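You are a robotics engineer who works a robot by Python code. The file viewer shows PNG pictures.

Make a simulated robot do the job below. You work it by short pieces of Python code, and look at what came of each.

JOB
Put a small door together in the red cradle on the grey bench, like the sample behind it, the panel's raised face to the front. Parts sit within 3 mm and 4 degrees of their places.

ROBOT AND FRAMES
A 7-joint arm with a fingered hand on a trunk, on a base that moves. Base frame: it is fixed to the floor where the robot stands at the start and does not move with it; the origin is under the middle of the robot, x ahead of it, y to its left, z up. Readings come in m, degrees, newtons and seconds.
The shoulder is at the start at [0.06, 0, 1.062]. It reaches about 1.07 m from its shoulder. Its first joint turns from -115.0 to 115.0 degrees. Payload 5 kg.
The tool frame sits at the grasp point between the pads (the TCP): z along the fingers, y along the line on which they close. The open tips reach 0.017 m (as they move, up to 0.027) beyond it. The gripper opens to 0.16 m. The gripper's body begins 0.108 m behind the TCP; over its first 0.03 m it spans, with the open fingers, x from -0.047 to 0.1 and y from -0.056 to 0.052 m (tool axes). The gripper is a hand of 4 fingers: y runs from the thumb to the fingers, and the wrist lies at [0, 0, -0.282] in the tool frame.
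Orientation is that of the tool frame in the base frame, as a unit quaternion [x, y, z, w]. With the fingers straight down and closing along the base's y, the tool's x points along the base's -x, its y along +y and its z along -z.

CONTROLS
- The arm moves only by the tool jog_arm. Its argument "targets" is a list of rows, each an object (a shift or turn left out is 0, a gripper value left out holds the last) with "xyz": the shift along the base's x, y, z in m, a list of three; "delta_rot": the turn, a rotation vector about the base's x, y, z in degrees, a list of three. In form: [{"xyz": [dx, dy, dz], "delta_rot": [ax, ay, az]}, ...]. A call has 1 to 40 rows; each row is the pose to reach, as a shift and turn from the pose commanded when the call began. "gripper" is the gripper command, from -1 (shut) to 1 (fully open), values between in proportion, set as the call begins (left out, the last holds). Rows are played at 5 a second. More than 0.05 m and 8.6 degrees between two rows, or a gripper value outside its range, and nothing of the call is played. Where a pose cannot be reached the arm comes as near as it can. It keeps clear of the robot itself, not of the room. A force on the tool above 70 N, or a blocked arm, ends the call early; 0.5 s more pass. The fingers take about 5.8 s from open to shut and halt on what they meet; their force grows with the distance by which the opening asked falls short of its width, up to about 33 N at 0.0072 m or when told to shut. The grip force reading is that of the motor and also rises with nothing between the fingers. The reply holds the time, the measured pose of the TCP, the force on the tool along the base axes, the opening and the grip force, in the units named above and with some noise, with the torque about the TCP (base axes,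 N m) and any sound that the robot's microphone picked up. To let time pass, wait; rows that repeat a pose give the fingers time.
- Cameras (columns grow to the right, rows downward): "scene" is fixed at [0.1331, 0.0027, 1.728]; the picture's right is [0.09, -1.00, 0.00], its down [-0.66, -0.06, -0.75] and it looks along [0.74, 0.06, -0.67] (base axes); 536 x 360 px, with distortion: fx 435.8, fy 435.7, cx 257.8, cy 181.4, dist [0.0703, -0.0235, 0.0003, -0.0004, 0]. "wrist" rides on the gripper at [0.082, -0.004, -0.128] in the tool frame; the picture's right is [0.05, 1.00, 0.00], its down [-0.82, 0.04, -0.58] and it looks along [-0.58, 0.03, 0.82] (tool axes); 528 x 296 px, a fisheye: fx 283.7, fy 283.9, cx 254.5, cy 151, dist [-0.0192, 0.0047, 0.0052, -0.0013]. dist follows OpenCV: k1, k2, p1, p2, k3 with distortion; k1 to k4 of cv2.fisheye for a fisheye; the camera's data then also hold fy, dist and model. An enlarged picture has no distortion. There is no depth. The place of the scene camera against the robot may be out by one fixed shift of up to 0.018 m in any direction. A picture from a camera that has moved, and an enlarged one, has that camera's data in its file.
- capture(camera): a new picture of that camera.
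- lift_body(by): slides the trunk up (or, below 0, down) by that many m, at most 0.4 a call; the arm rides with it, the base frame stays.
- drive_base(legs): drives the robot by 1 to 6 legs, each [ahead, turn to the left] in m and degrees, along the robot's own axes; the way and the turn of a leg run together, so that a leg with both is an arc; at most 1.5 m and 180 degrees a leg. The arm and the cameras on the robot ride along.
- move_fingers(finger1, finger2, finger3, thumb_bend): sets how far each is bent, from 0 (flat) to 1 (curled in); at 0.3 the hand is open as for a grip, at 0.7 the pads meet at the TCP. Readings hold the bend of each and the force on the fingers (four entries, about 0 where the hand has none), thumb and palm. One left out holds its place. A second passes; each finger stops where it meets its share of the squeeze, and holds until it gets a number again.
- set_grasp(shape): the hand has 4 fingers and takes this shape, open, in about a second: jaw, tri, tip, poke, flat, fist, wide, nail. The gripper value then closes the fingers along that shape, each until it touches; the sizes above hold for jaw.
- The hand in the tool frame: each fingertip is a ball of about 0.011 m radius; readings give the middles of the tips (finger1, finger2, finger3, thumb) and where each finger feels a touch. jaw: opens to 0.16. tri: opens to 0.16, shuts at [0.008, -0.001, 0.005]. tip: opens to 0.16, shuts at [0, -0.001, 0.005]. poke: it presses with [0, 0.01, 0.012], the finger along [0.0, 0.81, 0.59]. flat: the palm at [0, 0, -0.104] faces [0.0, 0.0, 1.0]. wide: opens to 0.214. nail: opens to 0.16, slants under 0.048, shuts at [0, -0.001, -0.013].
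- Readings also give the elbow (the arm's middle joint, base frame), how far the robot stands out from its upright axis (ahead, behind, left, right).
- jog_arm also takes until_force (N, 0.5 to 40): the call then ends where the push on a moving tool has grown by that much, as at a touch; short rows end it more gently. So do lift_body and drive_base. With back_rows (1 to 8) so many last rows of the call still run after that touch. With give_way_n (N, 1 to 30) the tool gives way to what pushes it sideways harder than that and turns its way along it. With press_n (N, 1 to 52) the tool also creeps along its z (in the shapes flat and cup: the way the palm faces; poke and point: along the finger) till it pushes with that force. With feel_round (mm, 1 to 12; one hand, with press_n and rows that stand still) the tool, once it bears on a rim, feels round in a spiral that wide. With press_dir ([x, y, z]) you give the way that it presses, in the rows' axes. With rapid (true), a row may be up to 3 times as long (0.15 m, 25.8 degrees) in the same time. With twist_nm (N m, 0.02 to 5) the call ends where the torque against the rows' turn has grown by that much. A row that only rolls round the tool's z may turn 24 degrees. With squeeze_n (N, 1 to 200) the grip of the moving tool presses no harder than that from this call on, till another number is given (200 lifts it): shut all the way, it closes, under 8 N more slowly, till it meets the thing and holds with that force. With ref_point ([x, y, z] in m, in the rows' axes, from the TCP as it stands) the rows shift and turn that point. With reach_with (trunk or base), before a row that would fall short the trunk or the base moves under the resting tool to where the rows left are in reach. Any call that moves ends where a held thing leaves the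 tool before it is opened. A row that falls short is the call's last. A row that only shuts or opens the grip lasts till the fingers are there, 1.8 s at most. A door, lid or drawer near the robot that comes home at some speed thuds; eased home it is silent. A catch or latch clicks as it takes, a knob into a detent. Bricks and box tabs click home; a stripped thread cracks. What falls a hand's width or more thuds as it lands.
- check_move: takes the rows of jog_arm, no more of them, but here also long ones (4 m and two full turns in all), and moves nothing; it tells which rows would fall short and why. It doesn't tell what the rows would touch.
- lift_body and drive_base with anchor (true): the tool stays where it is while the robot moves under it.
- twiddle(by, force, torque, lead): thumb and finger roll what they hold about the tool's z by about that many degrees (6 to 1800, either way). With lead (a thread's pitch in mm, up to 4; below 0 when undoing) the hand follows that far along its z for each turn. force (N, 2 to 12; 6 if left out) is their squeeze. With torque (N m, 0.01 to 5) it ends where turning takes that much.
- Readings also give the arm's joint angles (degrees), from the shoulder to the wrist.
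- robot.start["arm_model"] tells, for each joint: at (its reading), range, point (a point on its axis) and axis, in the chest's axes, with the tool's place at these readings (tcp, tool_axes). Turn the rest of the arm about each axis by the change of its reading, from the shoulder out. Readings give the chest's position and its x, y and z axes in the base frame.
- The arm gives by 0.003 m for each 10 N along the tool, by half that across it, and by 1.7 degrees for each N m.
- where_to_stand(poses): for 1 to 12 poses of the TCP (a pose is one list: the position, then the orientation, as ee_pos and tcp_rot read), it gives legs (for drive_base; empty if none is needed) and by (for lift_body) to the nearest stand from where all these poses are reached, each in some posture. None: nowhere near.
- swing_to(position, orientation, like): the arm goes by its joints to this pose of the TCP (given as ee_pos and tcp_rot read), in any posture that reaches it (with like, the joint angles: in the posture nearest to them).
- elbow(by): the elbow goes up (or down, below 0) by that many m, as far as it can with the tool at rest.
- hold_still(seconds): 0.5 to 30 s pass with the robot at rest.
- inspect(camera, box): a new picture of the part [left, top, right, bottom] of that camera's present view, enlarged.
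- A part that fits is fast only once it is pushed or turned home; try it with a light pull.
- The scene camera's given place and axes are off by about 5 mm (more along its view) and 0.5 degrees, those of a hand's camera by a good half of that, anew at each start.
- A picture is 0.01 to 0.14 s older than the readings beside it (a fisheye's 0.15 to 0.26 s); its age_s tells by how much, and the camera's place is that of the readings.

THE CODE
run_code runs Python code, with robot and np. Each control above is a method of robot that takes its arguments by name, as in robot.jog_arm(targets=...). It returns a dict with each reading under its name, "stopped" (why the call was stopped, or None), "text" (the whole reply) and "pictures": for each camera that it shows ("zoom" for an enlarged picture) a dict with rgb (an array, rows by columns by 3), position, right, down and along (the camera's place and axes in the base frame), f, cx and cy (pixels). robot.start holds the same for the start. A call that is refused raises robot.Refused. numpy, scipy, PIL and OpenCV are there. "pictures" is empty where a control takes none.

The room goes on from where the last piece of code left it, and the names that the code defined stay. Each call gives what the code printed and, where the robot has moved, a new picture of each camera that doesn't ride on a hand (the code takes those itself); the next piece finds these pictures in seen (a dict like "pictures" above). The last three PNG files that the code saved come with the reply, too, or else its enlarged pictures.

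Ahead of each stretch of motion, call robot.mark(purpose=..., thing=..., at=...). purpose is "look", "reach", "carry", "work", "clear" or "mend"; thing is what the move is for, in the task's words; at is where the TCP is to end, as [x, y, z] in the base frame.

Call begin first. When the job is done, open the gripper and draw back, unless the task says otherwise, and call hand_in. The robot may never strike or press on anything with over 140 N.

Request:
begin()

```text
The code runs in /workdir/runs/start0.
time_s: 0.0
ee_pos: [0.5357, -0.1081, 1.1136]
tcp_rot: [0.0, 1.0, -0.001, 0.0]
ft_force: [-0.1, 0.2, 0.1]
moment: [0.04, 0.02, -0.04]
finger_gap: 0.1599
gripper_force: 0.1
shape: jaw
bend: [0.3, 0.3, 0.3, 0.3]
finger forces: [0.0, 0.0, 0.0, 0.0, 0.0, 0.1]
fingertips: [[0.031, 0.0904, 0.0071], [0.0001, 0.0904, 0.0074], [-0.0299, 0.0899, 0.0069], [0.0001, -0.092, 0.0045]]
joint angles: [6.2, 8.1, -7.3, 94.0, -26.8, 93.2, -131.5]
elbow: [0.1515, -0.0164, 1.4396]
trunk travel left (down, up): [-0.671, 0.319]
robot x, y, heading: [0.0028, -0.0001, -0.2]
stands out: [0.601, 0.302, 0.345, 0.345]
chest position: [0.0007, 0.0009, 1.0635]
chest axes: [[1.0, 0.0, 0.0], [0.0, 1.0, 0.0], [0.0, 0.0, 1.0]]
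at 0 s; pictures: scene
```

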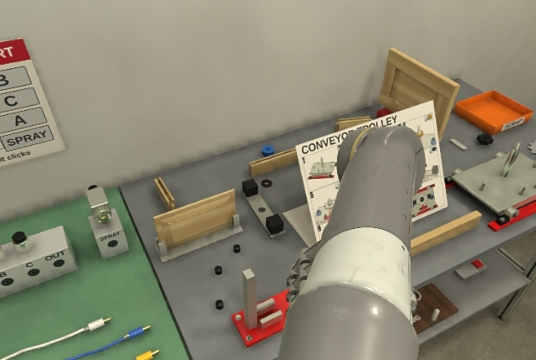

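```python
from PIL import Image
import json
print({k:v for k,v in robot.start.items() if k not in('pictures','text')})
def save(p,name,scale=1):
    im=Image.fromarray(np.asarray(p['rgb']).astype(np.uint8))
    if scale!=1: im=im.resize((int(im.width*scale),int(im.height*scale)),Image.LANCZOS)
    im.save(name)
s=robot.capture(camera='scene'); w=robot.capture(camera='wrist')
print({k:v for k,v in s['pictures']['scene'].items() if k!='rgb'})
print({k:v for k,v in w['pictures']['wrist'].items() if k!='rgb'})
save(s['pictures']['scene'],'s.png',2.5); save(w['pictures']['wrist'],'w.png',2.5)
```

```text
{'stopped': None, 'time_s': 0.0, 'ee_pos': [0.5357, -0.1081, 1.1136], 'tcp_rot': [0.0, 1.0, -0.001, 0.0], 'ft_force': [-0.1, 0.2, 0.1], 'moment': [0.04, 0.02, -0.04], 'finger_gap': 0.1599, 'gripper_force': 0.1, 'shape': 'jaw', 'bend': [0.3, 0.3, 0.3, 0.3], 'finger forces': [0.0, 0.0, 0.0, 0.0, 0.0, 0.1], 'fingertips': [[0.031, 0.0904, 0.0071], [0.0001, 0.0904, 0.0074], [-0.0299, 0.0899, 0.0069], [0.0001, -0.092, 0.0045]], 'joint angles': [6.2, 8.1, -7.3, 94.0, -26.8, 93.2, -131.5], 'elbow': [0.1515, -0.0164, 1.4396], 'trunk travel left (down, up)': [-0.671, 0.319], 'robot x, y, heading': [0.0028, -0.0001, -0.2], 'stands out': [0.601, 0.302, 0.345, 0.345], 'chest position': [0.0007, 0.0009, 1.0635], 'chest axes': [[1.0, 0.0, 0.0], [0.0, 1.0, 0.0], [0.0, 0.0, 1.0]], 'arm_model': {'at': [6.19, 8.14, -7.29, 93.97, -26.8, 93.15, -131.49], 'range': [[-112.0, 112.0], [-18.0, 155.0], [-147.0, 147.0], [2.0, 147.0], [-164.0, 164.0], [-164.0, 164.0], [-172.0, 172.0]], 'point': [[0.06, 0.0, -0.0999], [0.06, 0.0, 0.0001], [0.0763, -0.0018, 0.115], [0.1525, -0.0151, 0.3775], [0.2802, -0.0454, 0.3899], [0.5343, -0.107, 0.3341], [0.5343, -0.107, 0.2641]], 'axis': [[0.0, 0.0, -1.0], [0.1079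, 0.9942, 0.0], [0.1408, -0.0153, 0.9899], [0.2319, 0.9726, -0.018], [0.9504, -0.2305, -0.2088], [0.5737, 0.6486, -0.5001], [0.0002, 0.0, -1.0]], 'slides': [False, False, False, False, False, False, False], 'tcp': [0.5344, -0.107, 0.0524], 'tool_axes': [[-1.0, -0.0001, -0.0002], [-0.0001, 1.0, 0.0], [0.0002, 0.0, -1.0]]}}
{'position': array([0.1331, 0.0027, 1.728 ]), 'right': array([ 0.087 , -0.9962,  0.    ]), 'down': array([-0.6629, -0.0579, -0.7465]), 'along': array([ 0.7437,  0.0649, -0.6654]), 'f': 435.8, 'cx': 257.8, 'cy': 181.4, 'fy': 435.7, 'dist': array([ 0.0703, -0.0235,  0.0003, -0.0004,  0.    ]), 'model': 'radial', 'age_s': 0.025}
{'position': array([ 0.4518, -0.1111,  1.2425]), 'right': array([-5.290e-02,  9.986e-01,  4.000e-04]), 'down': array([0.815 , 0.043 , 0.5778]), 'along': array([ 0.5771,  0.0309, -0.8161]), 'f': 283.7, 'cx': 254.5, 'cy': 151.0, 'fy': 283.9, 'dist': array([-0.0192,  0.0047,  0.0052, -0.0013]), 'model': 'fisheye', 'age_s': 0.244}
at 0 s; pictures: s.png, w.png
```

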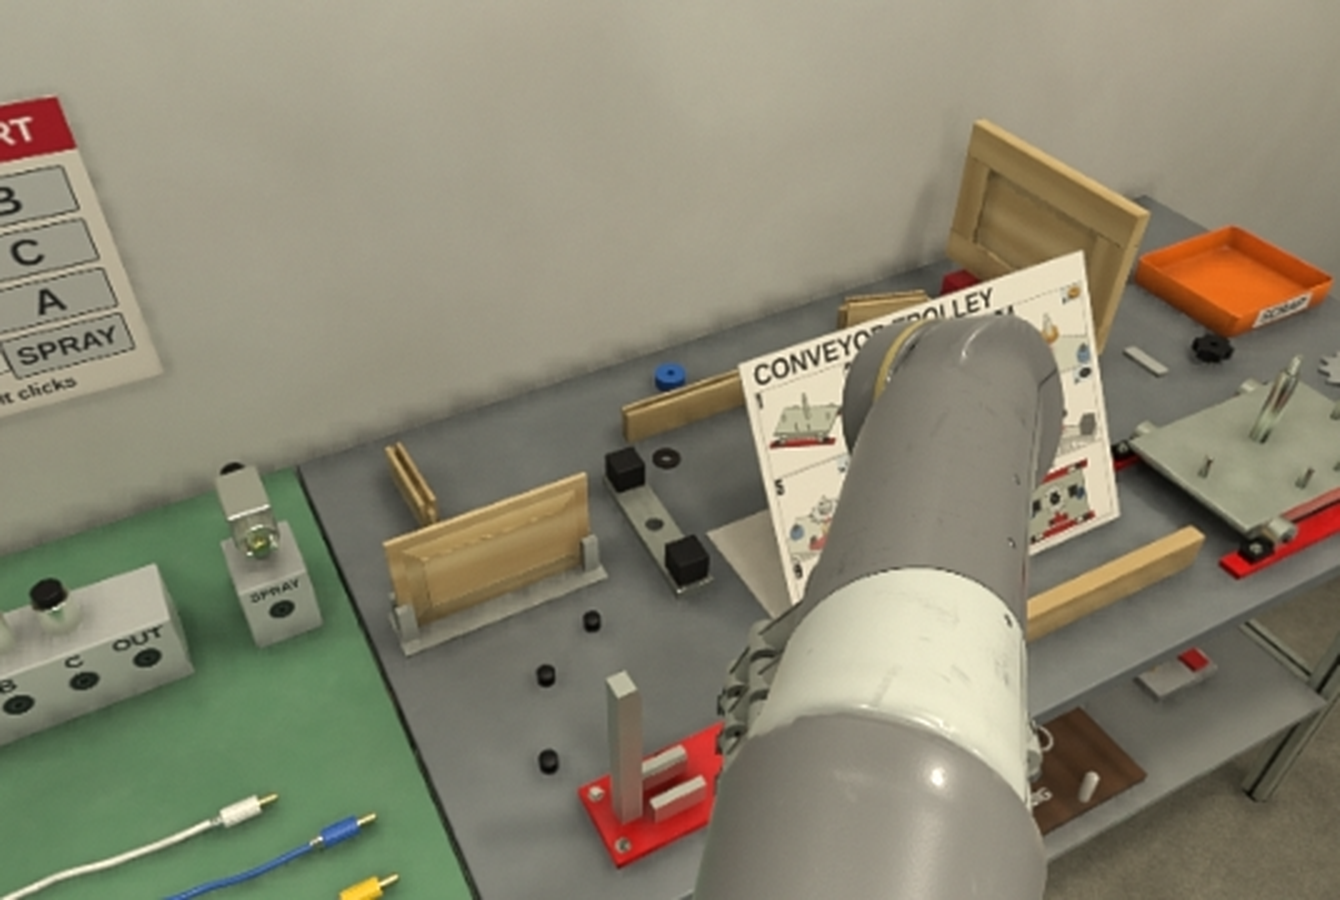

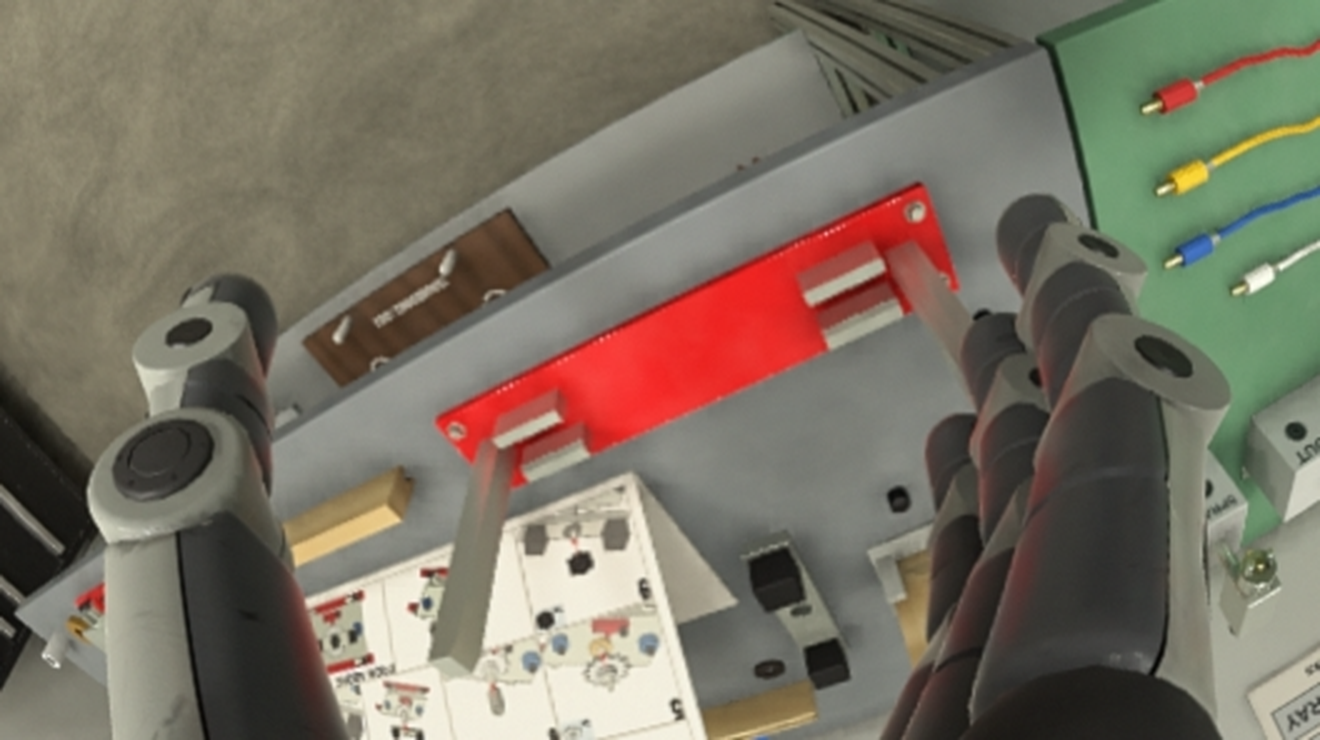

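```python
def insp(cam,box,name=None):
    r=robot.inspect(camera=cam,box=box)
    p=r['pictures']['zoom']
    if name: save(p,name)
    return p
z1=insp('scene',[360,35,480,135],'z1.png')
z2=insp('scene',[140,165,260,270],'z2.png')
z3=insp('scene',[235,100,395,200],'z3.png')
print(z1['rgb'].shape,{k:v for k,v in z1.items() if k!='rgb'})
```

```text
(357, 536, 3) {'position': array([0.1331, 0.0027, 1.728 ]), 'right': array([ 0.087 , -0.9962,  0.    ]), 'down': array([-0.6629, -0.0579, -0.7465]), 'along': array([ 0.7437,  0.0649, -0.6654]), 'f': 1568.9, 'cx': -307.7, 'cy': 521.8, 'age_s': 0.025}
at 0 s; pictures: z1.png, z2.png, z3.png
```

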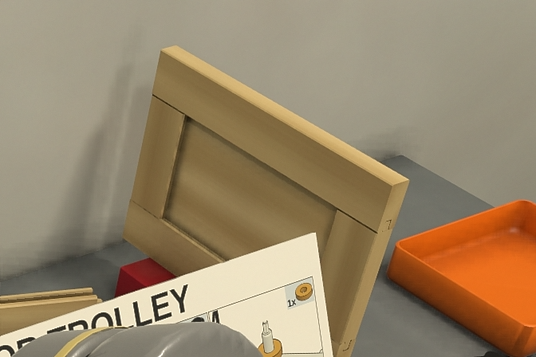

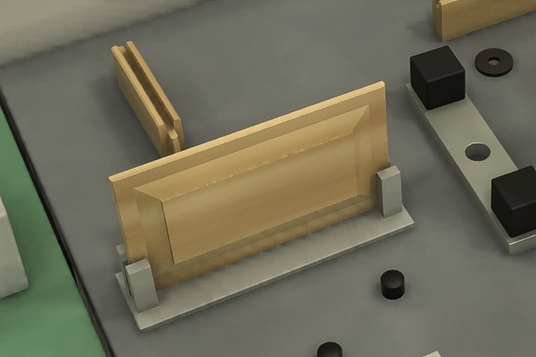

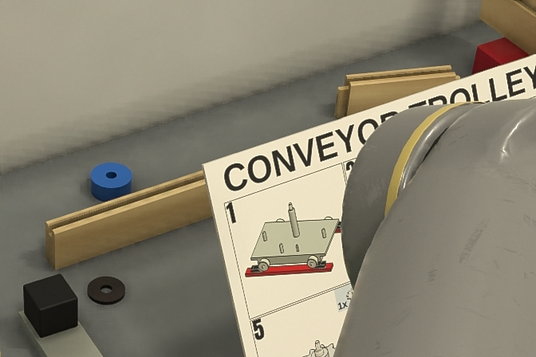

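```python
def insp(cam,box,name=None,scale=2):
    r=robot.inspect(camera=cam,box=box)
    p=r['pictures']['zoom']
    if name: save(p,name,scale)
    return p
z4=insp('scene',[130,165,205,215],'z1.png')
z5=insp('scene',[320,100,395,150],'z2.png')
z6=insp('scene',[400,200,490,260],'z3.png')
```

```text
at 0 s; pictures: z1.png, z2.png, z3.png
```

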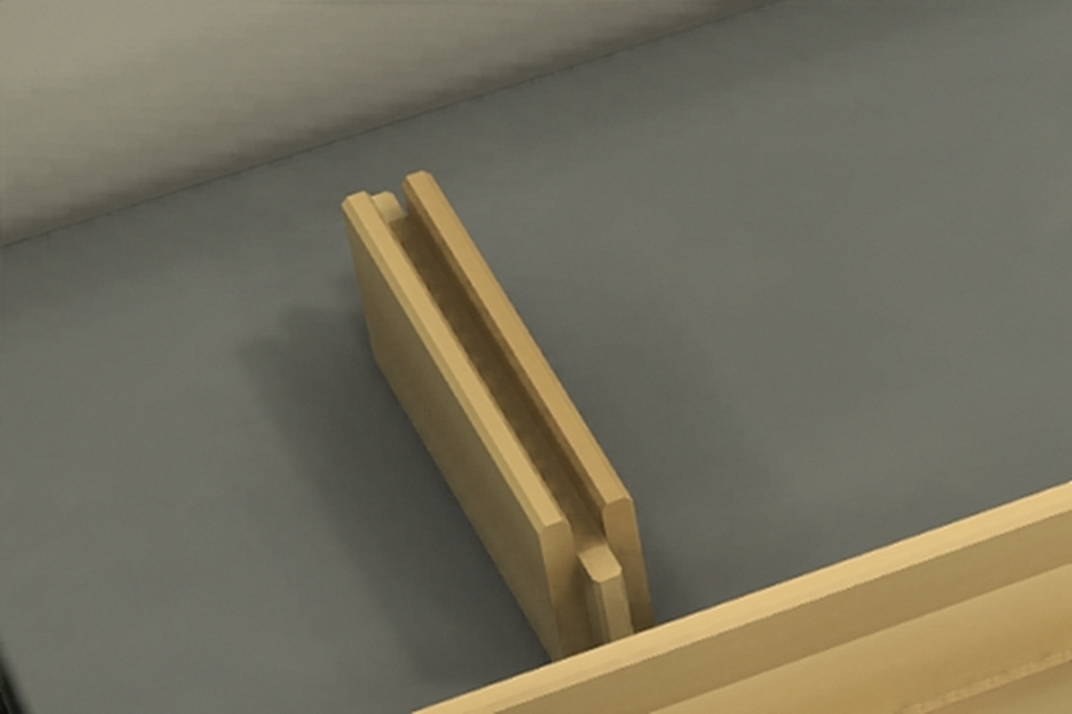

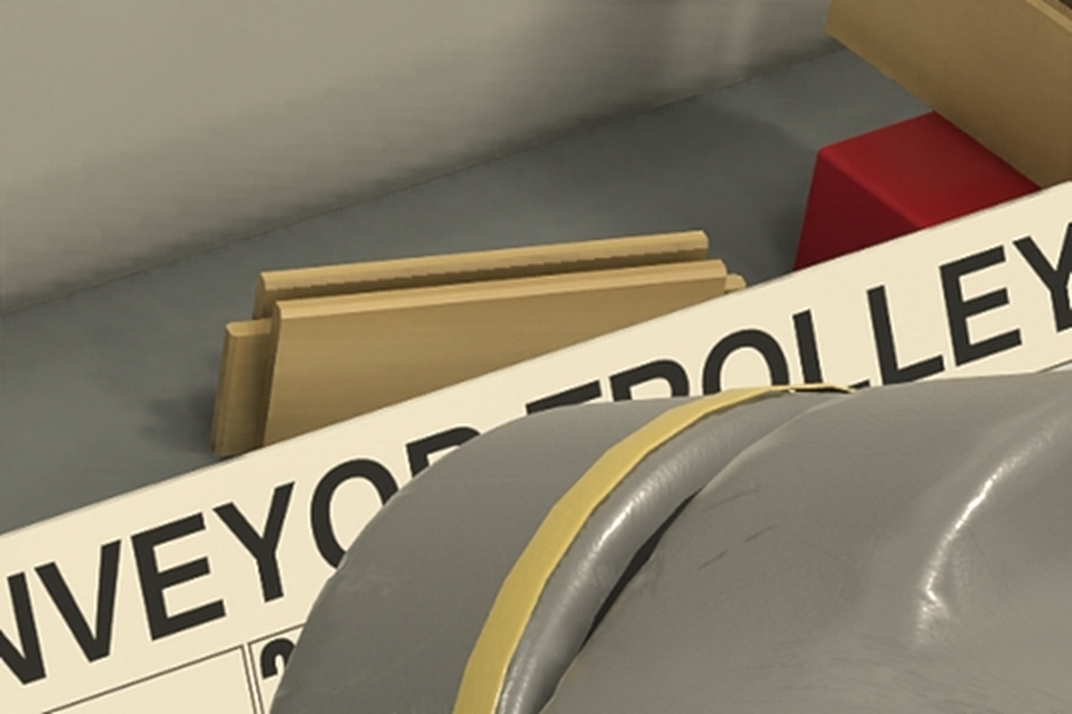

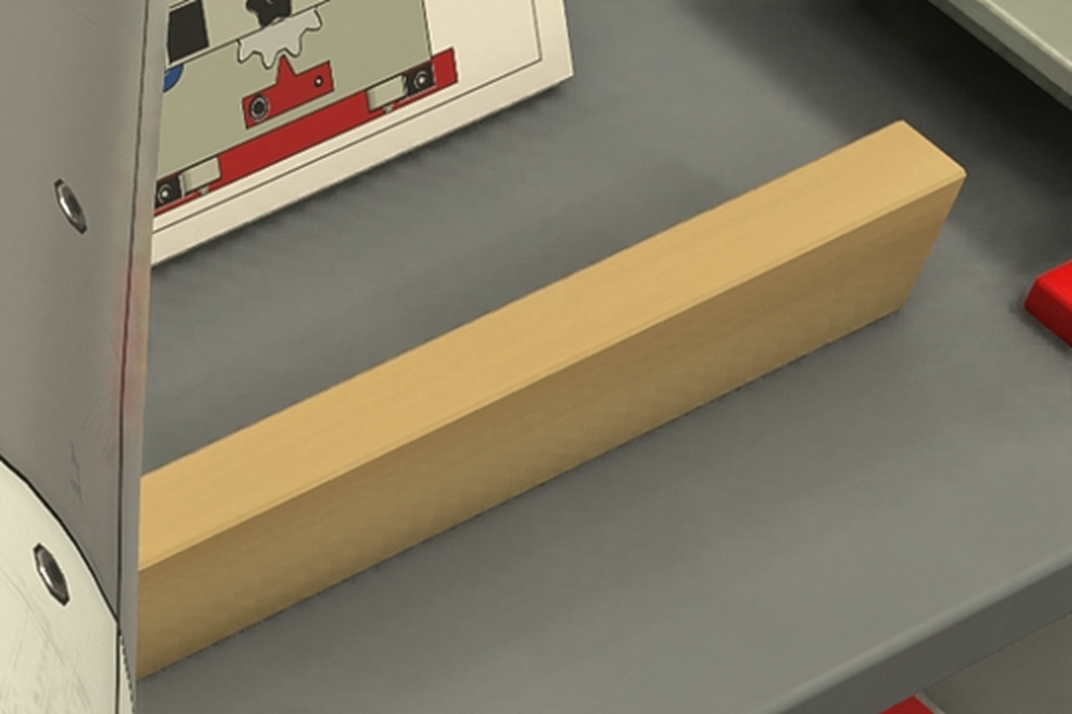

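```python
zc=insp('scene',[215,260,320,355],'z1.png')
zw1=insp('wrist',[300,60,405,150],'z2.png')
zw2=insp('wrist',[150,140,270,280],'z3.png')
for p in (zc,zw1,zw2): print(p['rgb'].shape,{k:v for k,v in p.items() if k!='rgb'})
```

```text
(357, 536, 3) {'position': array([0.1331, 0.0027, 1.728 ]), 'right': array([ 0.087 , -0.9962,  0.    ]), 'down': array([-0.6629, -0.0579, -0.7465]), 'along': array([ 0.7437,  0.0649, -0.6654]), 'f': 1666.0, 'cx': 231.0, 'cy': -299.5, 'age_s': 0.025}
(528, 528, 3) {'position': array([ 0.4518, -0.1111,  1.2425]), 'right': array([-5.290e-02,  9.986e-01,  4.000e-04]), 'down': array([0.815 , 0.043 , 0.5778]), 'along': array([ 0.5771,  0.0309, -0.8161]), 'f': 1162.2, 'cx': -188.2, 'cy': 482.2, 'age_s': 0.244}
(528, 528, 3) {'position': array([ 0.4518, -0.1111,  1.2425]), 'right': array([-5.290e-02,  9.986e-01,  4.000e-04]), 'down': array([0.815 , 0.043 , 0.5778]), 'along': array([ 0.5771,  0.0309, -0.8161]), 'f': 944.1, 'cx': 434.2, 'cy': 38.2, 'age_s': 0.244}
at 0 s; pictures: z1.png, z2.png, z3.png
```

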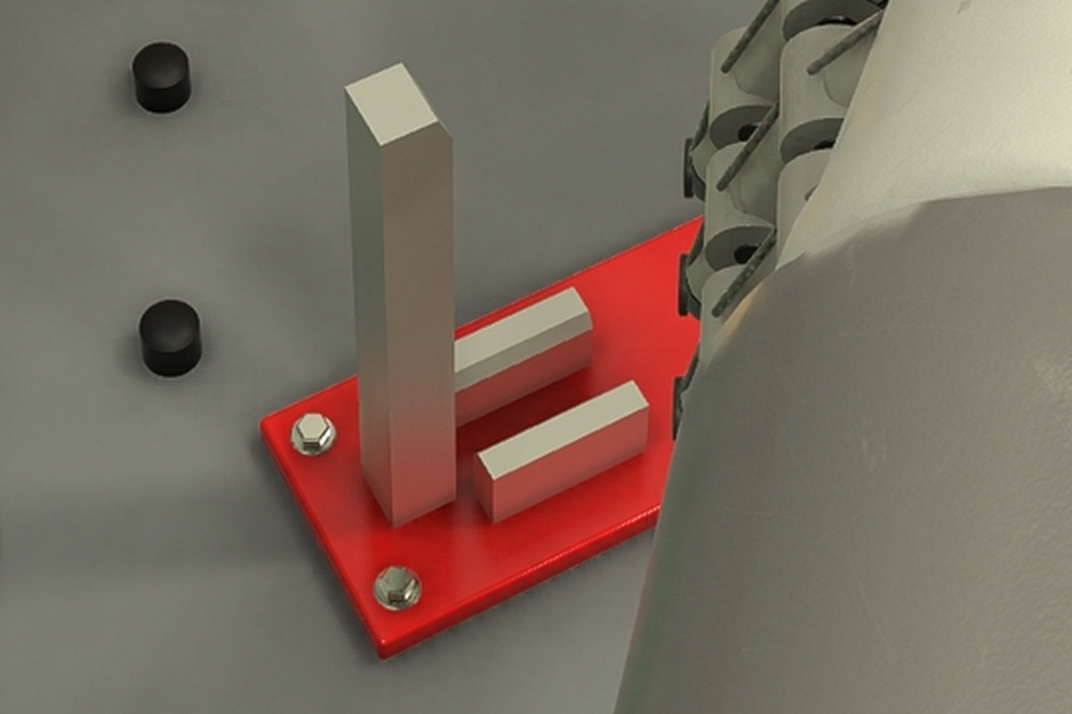

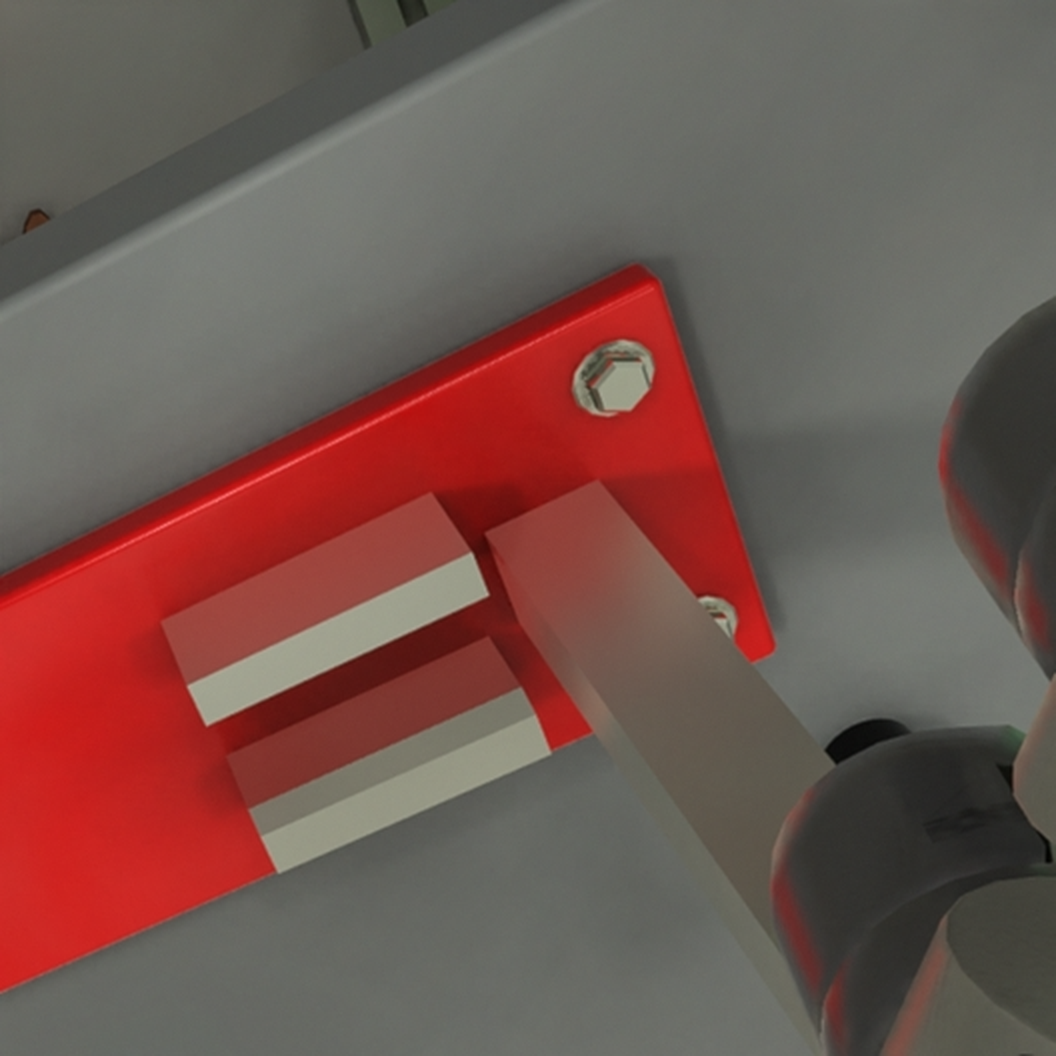

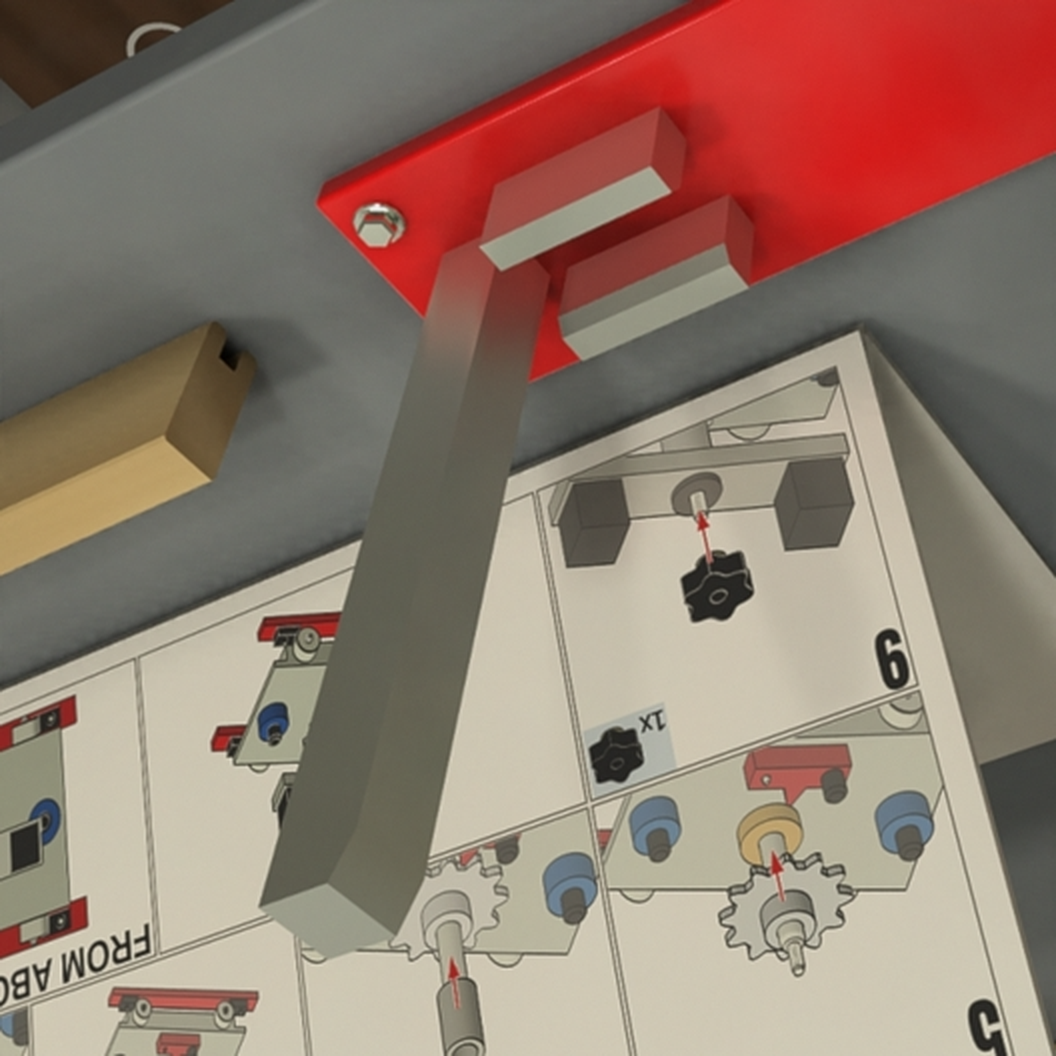

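```python
import cv2
from scipy.spatial.transform import Rotation as Rot
np.set_printoptions(precision=4,suppress=True,linewidth=160)
def ray(p,u,v,scale=2):
    u=(u+0.5)/scale-0.5; v=(v+0.5)/scale-0.5
    fx=p['f']; fy=p.get('fy',fx)
    if 'dist' in p and p.get('model') in('fisheye','radial'):
        K=np.array([[fx,0,p['cx']],[0,fy,p['cy']],[0,0,1.]])
        pt=np.array([[[u,v]]],float)
        if p['model']=='fisheye': x,y=cv2.fisheye.undistortPoints(pt,K,np.array(p['dist'],float))[0,0]
        else: x,y=cv2.undistortPoints(pt,K,np.array(p['dist'],float))[0,0]
    else:
        x=(u-p['cx'])/fx; y=(v-p['cy'])/fy
    d=np.array(p['along'])+x*np.array(p['right'])+y*np.array(p['down'])
    return np.array(p['position'],float),d/np.linalg.norm(d)
def tri(*rays):
    A=np.zeros((3,3));b=np.zeros(3)
    for o,d in rays:
        M=np.eye(3)-np.outer(d,d);A+=M;b+=M@o
    X=np.linalg.solve(A,b)
    return X,[round(float(np.linalg.norm(np.cross(X-o,d))),4) for o,d in rays]
def onz(p,u,v,z,scale=2):
    o,d=ray(p,u,v,scale); return o+d*(z-o[2])/d[2]
pairs={'bolt front':((398,582),(622,385)),'post base front outer':((394,527),(598,480)),'post base front inner':((455,499),(487,534)),
'jawF base outer':((494,522),(432,492)),'jawF base inner':((646,449),(162,622)),'jawF top outer':((494,478),(472,552)),'jawF top inner':((649,405),(188,686)),
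'jawB top back inner':((573,287),(278,872)),'plate front top':((382,646),(659,281)),'plate back top':((261,421),(774,652))}
for k,(a,b) in pairs.items(): print(k,*tri(ray(zc,*a),ray(zw1,*b)))
```

```text
bolt front [0.5869 0.0584 0.8862] [0.005, 0.005]
post base front outer [0.6056 0.0617 0.881 ] [0.0052, 0.0052]
post base front inner [0.6163 0.0458 0.8802] [0.0049, 0.0049]
jawF base outer [0.6086 0.034  0.8825] [0.0053, 0.0053]
jawF base inner [ 0.6353 -0.0065  0.8816] [0.0051, 0.0051]
jawF top outer [0.6097 0.0345 0.9035] [0.0052, 0.0052]
jawF top inner [ 0.6365 -0.0062  0.9023] [0.005, 0.005]
jawB top back inner [0.6762 0.0182 0.8965] [0.005, 0.005]
plate front top [0.5709 0.061  0.8821] [0.0047, 0.0047]
plate back top [0.6377 0.1038 0.8767] [0.0049, 0.0049]
at 0 s; pictures: none, as the robot has not moved
```

```python
S0=s['pictures']['scene'];W0=w['pictures']['wrist']
def proj(p,X,scale=1):
    X=np.atleast_2d(X)-np.array(p['position'])
    C=np.stack([X@np.array(p['right']),X@np.array(p['down']),X@np.array(p['along'])],1)
    fx=p['f']; fy=p.get('fy',fx)
    if p.get('model')=='fisheye':
        r=np.hypot(C[:,0],C[:,1]);th=np.arctan2(r,C[:,2]);k=p['dist']
        td=th*(1+k[0]*th**2+k[1]*th**4+k[2]*th**6+k[3]*th**8)
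        td=np.where(th>1.5,10,td)
        x=C[:,0]/np.maximum(r,1e-9)*td;y=C[:,1]/np.maximum(r,1e-9)*td
    else:
        x=C[:,0]/C[:,2];y=C[:,1]/C[:,2]
        if p.get('model')=='radial':
            k1,k2,p1,p2,k3=p['dist'];r2=x*x+y*y;f=1+k1*r2+k2*r2**2+k3*r2**3
            x,y=x*f+2*p1*x*y+p2*(r2+2*x*x),y*f+p1*(r2+2*y*y)+2*p2*x*y
    return (np.stack([x*fx+p['cx'],y*fy+p['cy']],1)+0.5)*scale-0.5
def topview(p,z,xr=(0.2,1.6),yr=(-0.9,0.6),res=0.00125):
    xs=np.arange(xr[1],xr[0],-res);ys=np.arange(yr[1],yr[0],-res)
    XX,YY=np.meshgrid(xs,ys,indexing='ij')
    uv=proj(p,np.stack([XX.ravel(),YY.ravel(),np.full(XX.size,z)],1)).reshape(*XX.shape,2).astype(np.float32)
    im=cv2.remap(np.asarray(p['rgb']).astype(np.uint8),uv[...,0],uv[...,1],cv2.INTER_CUBIC)
    im=np.ascontiguousarray(im)
    for x in np.arange(np.ceil(xr[0]*10),xr[1]*10)/10:
        r=int((xr[1]-x)/res);cv2.line(im,(0,r),(im.shape[1],r),(0,255,255),1);cv2.putText(im,f'{x:.1f}',(2,r-2),0,0.5,(255,255,0),1)
    for y in np.arange(np.ceil(yr[0]*10),yr[1]*10)/10:
        c=int((yr[1]-y)/res);cv2.line(im,(c,0),(c,im.shape[0]),(0,255,255),1);cv2.putText(im,f'{y:.1f}',(c+2,14),0,0.5,(255,255,0),1)
    return im
Image.fromarray(topview(S0,0.872)).save('top.png')
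Image.fromarray(topview(W0,0.872)).save('top2.png')
```

```text
at 0 s; pictures: top.png, top2.png
```

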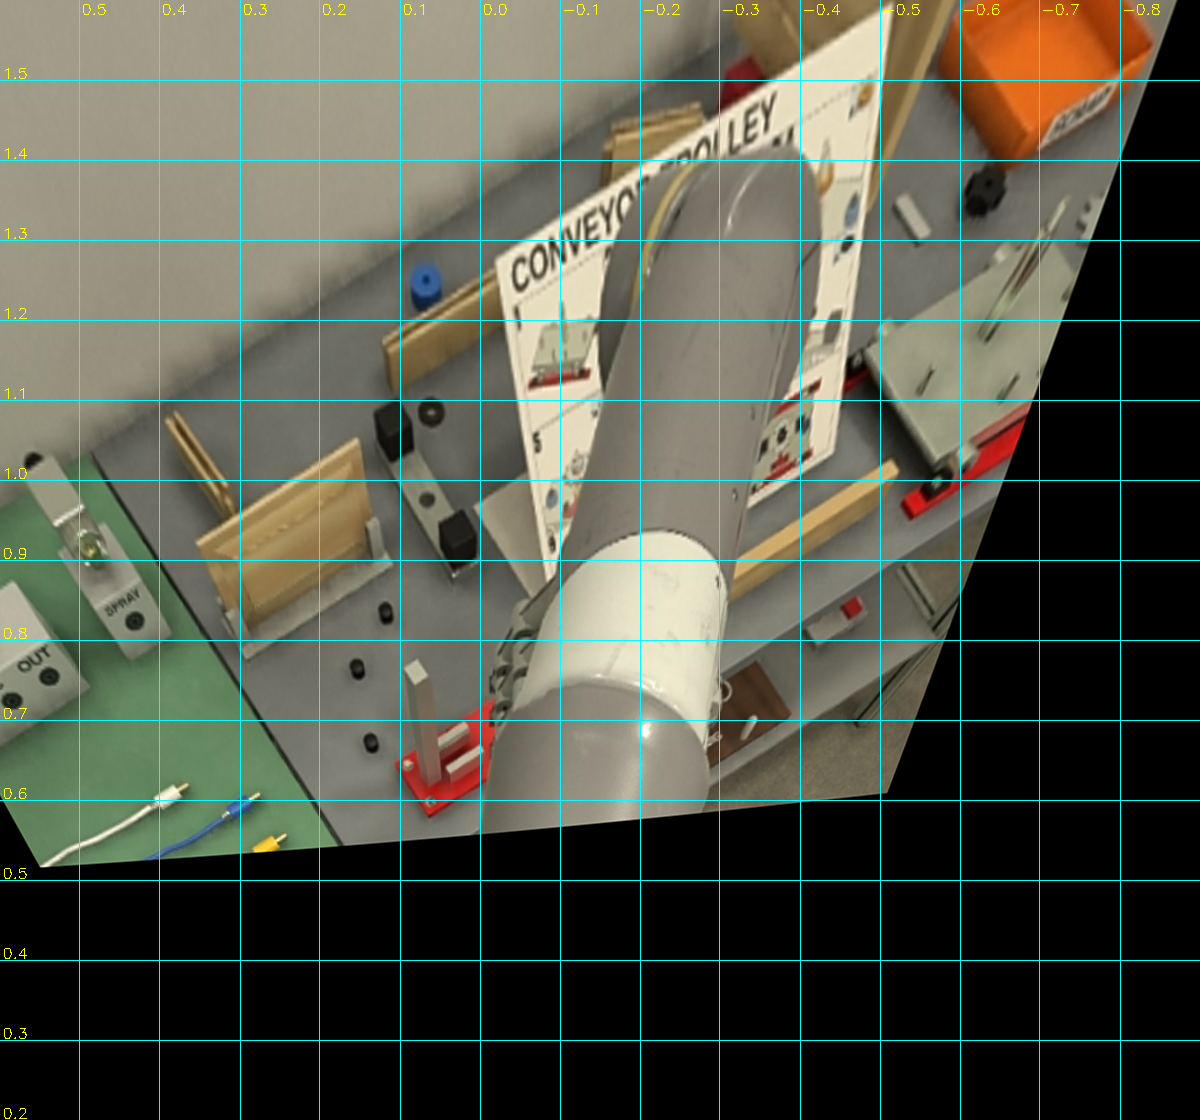

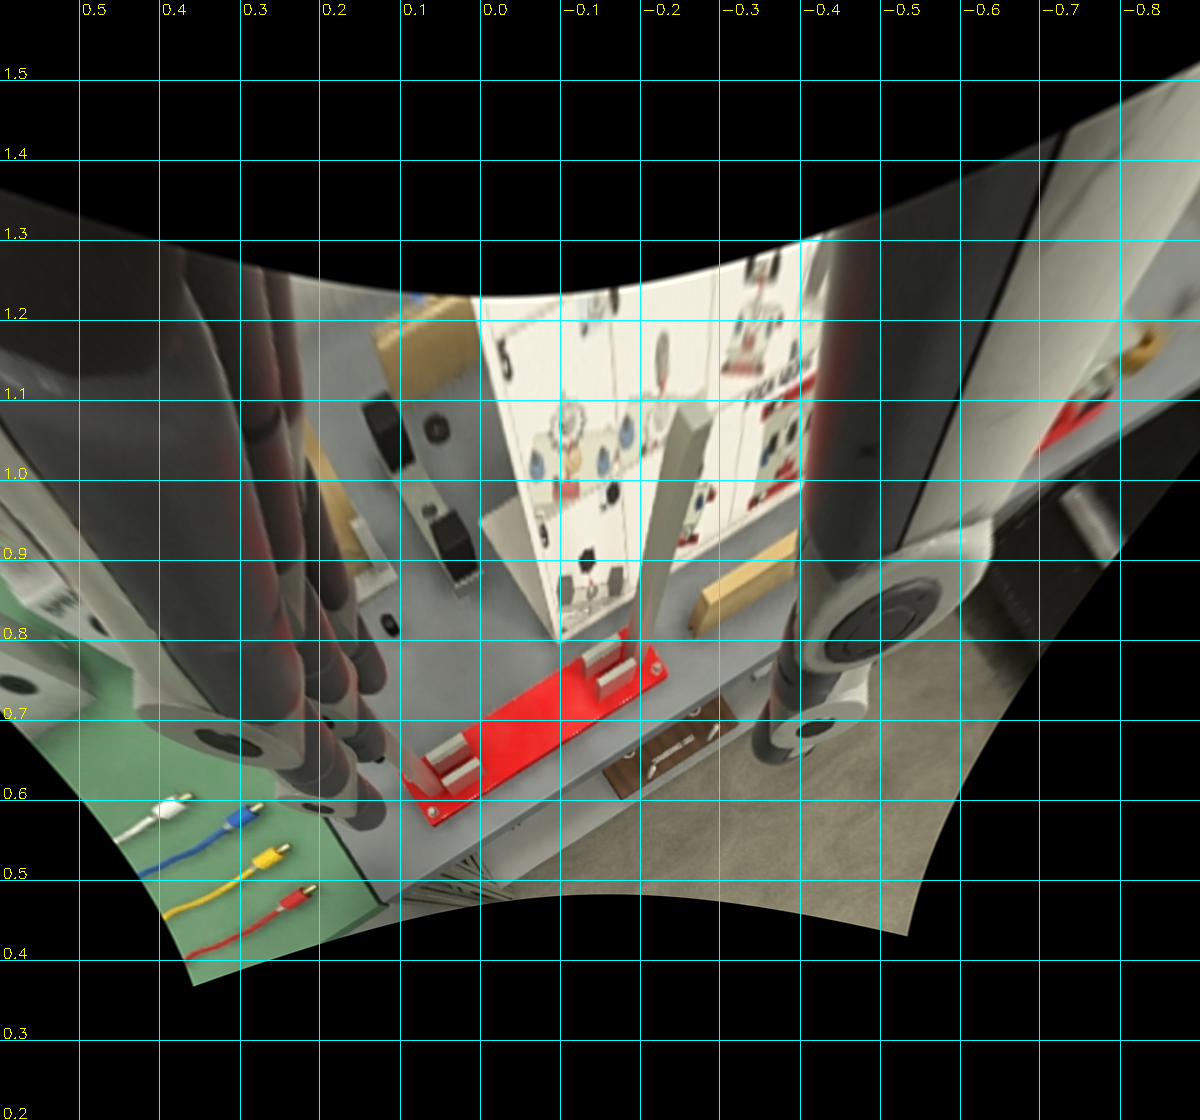

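```python
ang=np.radians(32.7)
n=np.array([np.cos(ang),np.sin(ang),0]);t=np.array([np.sin(ang),-np.cos(ang),0]);up=np.array([0,0,1.])
def B(X): X=np.array(X);return np.stack([X@t,X@n,X@up],-1)
def Wd(u,v,z): return u*t+v*n+z*up
def frame(z,y):
    z=np.array(z,float);z/=np.linalg.norm(z);y=np.array(y,float);y=y-z*(y@z);y/=np.linalg.norm(y)
    return Rot.from_matrix(np.stack([np.cross(y,z),y,z],1))
for v in (0.85,0.9,0.95,0.98,1.0,1.03,1.06,1.1):
    P=Wd(0.65,v,0.90)
    r=robot.where_to_stand(poses=[list(P)+list(frame(-up,n).as_quat())])
    print(v,{k:x for k,x in r.items() if k!='pictures'} if r else r)
```

```text
0.85 {'stopped': None, 'text': 'legs: [[0.0, -26.6], [0.5031, 0.0], [0.0, 26.6]]\nby: 0.0', 'legs': [[0.0, -26.6], [0.5031, 0.0], [0.0, 26.6]], 'by': 0.0}
0.9 {'stopped': None, 'text': 'legs: [[0.0, -26.6], [0.5031, 0.0], [0.0, 26.6]]\nby: 0.0', 'legs': [[0.0, -26.6], [0.5031, 0.0], [0.0, 26.6]], 'by': 0.0}
0.95 {'stopped': None, 'text': 'legs: [[0.0, -29.7], [0.6047, 0.0], [0.0, 29.7]]\nby: 0.1', 'legs': [[0.0, -29.7], [0.6047, 0.0], [0.0, 29.7]], 'by': 0.1}
0.98 {'stopped': None, 'text': 'legs: [[0.0, -23.2], [0.5712, 0.0], [0.0, 38.2]]\nby: 0.1', 'legs': [[0.0, -23.2], [0.5712, 0.0], [0.0, 38.2]], 'by': 0.1}
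1.0 {'stopped': None, 'text': 'legs: [[0.0, -20.6], [0.6408, 0.0], [0.0, 20.6]]\nby: 0.2', 'legs': [[0.0, -20.6], [0.6408, 0.0], [0.0, 20.6]], 'by': 0.2}
1.03 {'stopped': None, 'text': 'legs: [[0.0, -20.6], [0.6408, 0.0], [0.0, 20.6]]\nby: 0.2', 'legs': [[0.0, -20.6], [0.6408, 0.0], [0.0, 20.6]], 'by': 0.2}
1.06 {'stopped': None, 'text': 'legs: [[0.0, -20.6], [0.6408, 0.0], [0.0, 20.6]]\nby: 0.2', 'legs': [[0.0, -20.6], [0.6408, 0.0], [0.0, 20.6]], 'by': 0.2}
1.1 {'stopped': None, 'text': 'legs: [[0.0, -18.4], [0.7115, 0.0], [0.0, 33.4]]\nby: 0.2', 'legs': [[0.0, -18.4], [0.7115, 0.0], [0.0, 33.4]], 'by': 0.2}
at 0 s; pictures: scene
```

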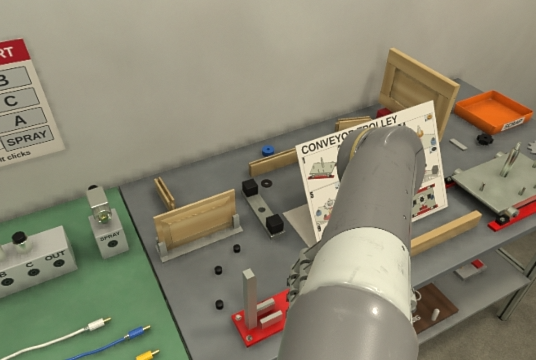

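```python
from scipy.optimize import least_squares
AM=robot.start['arm_model']
Q0=np.array(AM['at']);RG=np.array(AM['range']);PT=np.array(AM['point']);AX=np.array(AM['axis']);AX/=np.linalg.norm(AX,axis=1)[:,None]
T0=np.array(AM['tcp']);R0=np.array(AM['tool_axes']).T
def rotm(a,th):
    K=np.array([[0,-a[2],a[1]],[a[2],0,-a[0]],[-a[1],a[0],0]]);return np.eye(3)+np.sin(th)*K+(1-np.cos(th))*K@K
def fk(q):
    R=np.eye(3);p=np.zeros(3);pts=[]
    for i in range(7):
        pts.append(R@PT[i]+p)
        Ri=rotm(AX[i],np.radians(q[i]-Q0[i]));p=R@(PT[i]-Ri@PT[i])+p;R=R@Ri
    return R@T0+p,R@R0,np.array(pts)
for q4 in (2,10,20,30,147):
    q=Q0.copy();q[3]=q4;P=fk(q)[2];print(q4,np.linalg.norm(P[5]-P[1]))
za=insp('scene',[270,90,460,260],'z1.png',2.5)
zb=insp('scene',[235,130,310,185],'z2.png',2)
zs=insp('scene',[365,40,475,150],'z3.png',2.5)
```

```text
2 0.781225907999546
10 0.7838854348681051
20 0.7818399522412817
30 0.7738445763811082
147 0.29735698867084676
at 0 s; pictures: z1.png, z2.png, z3.png
```

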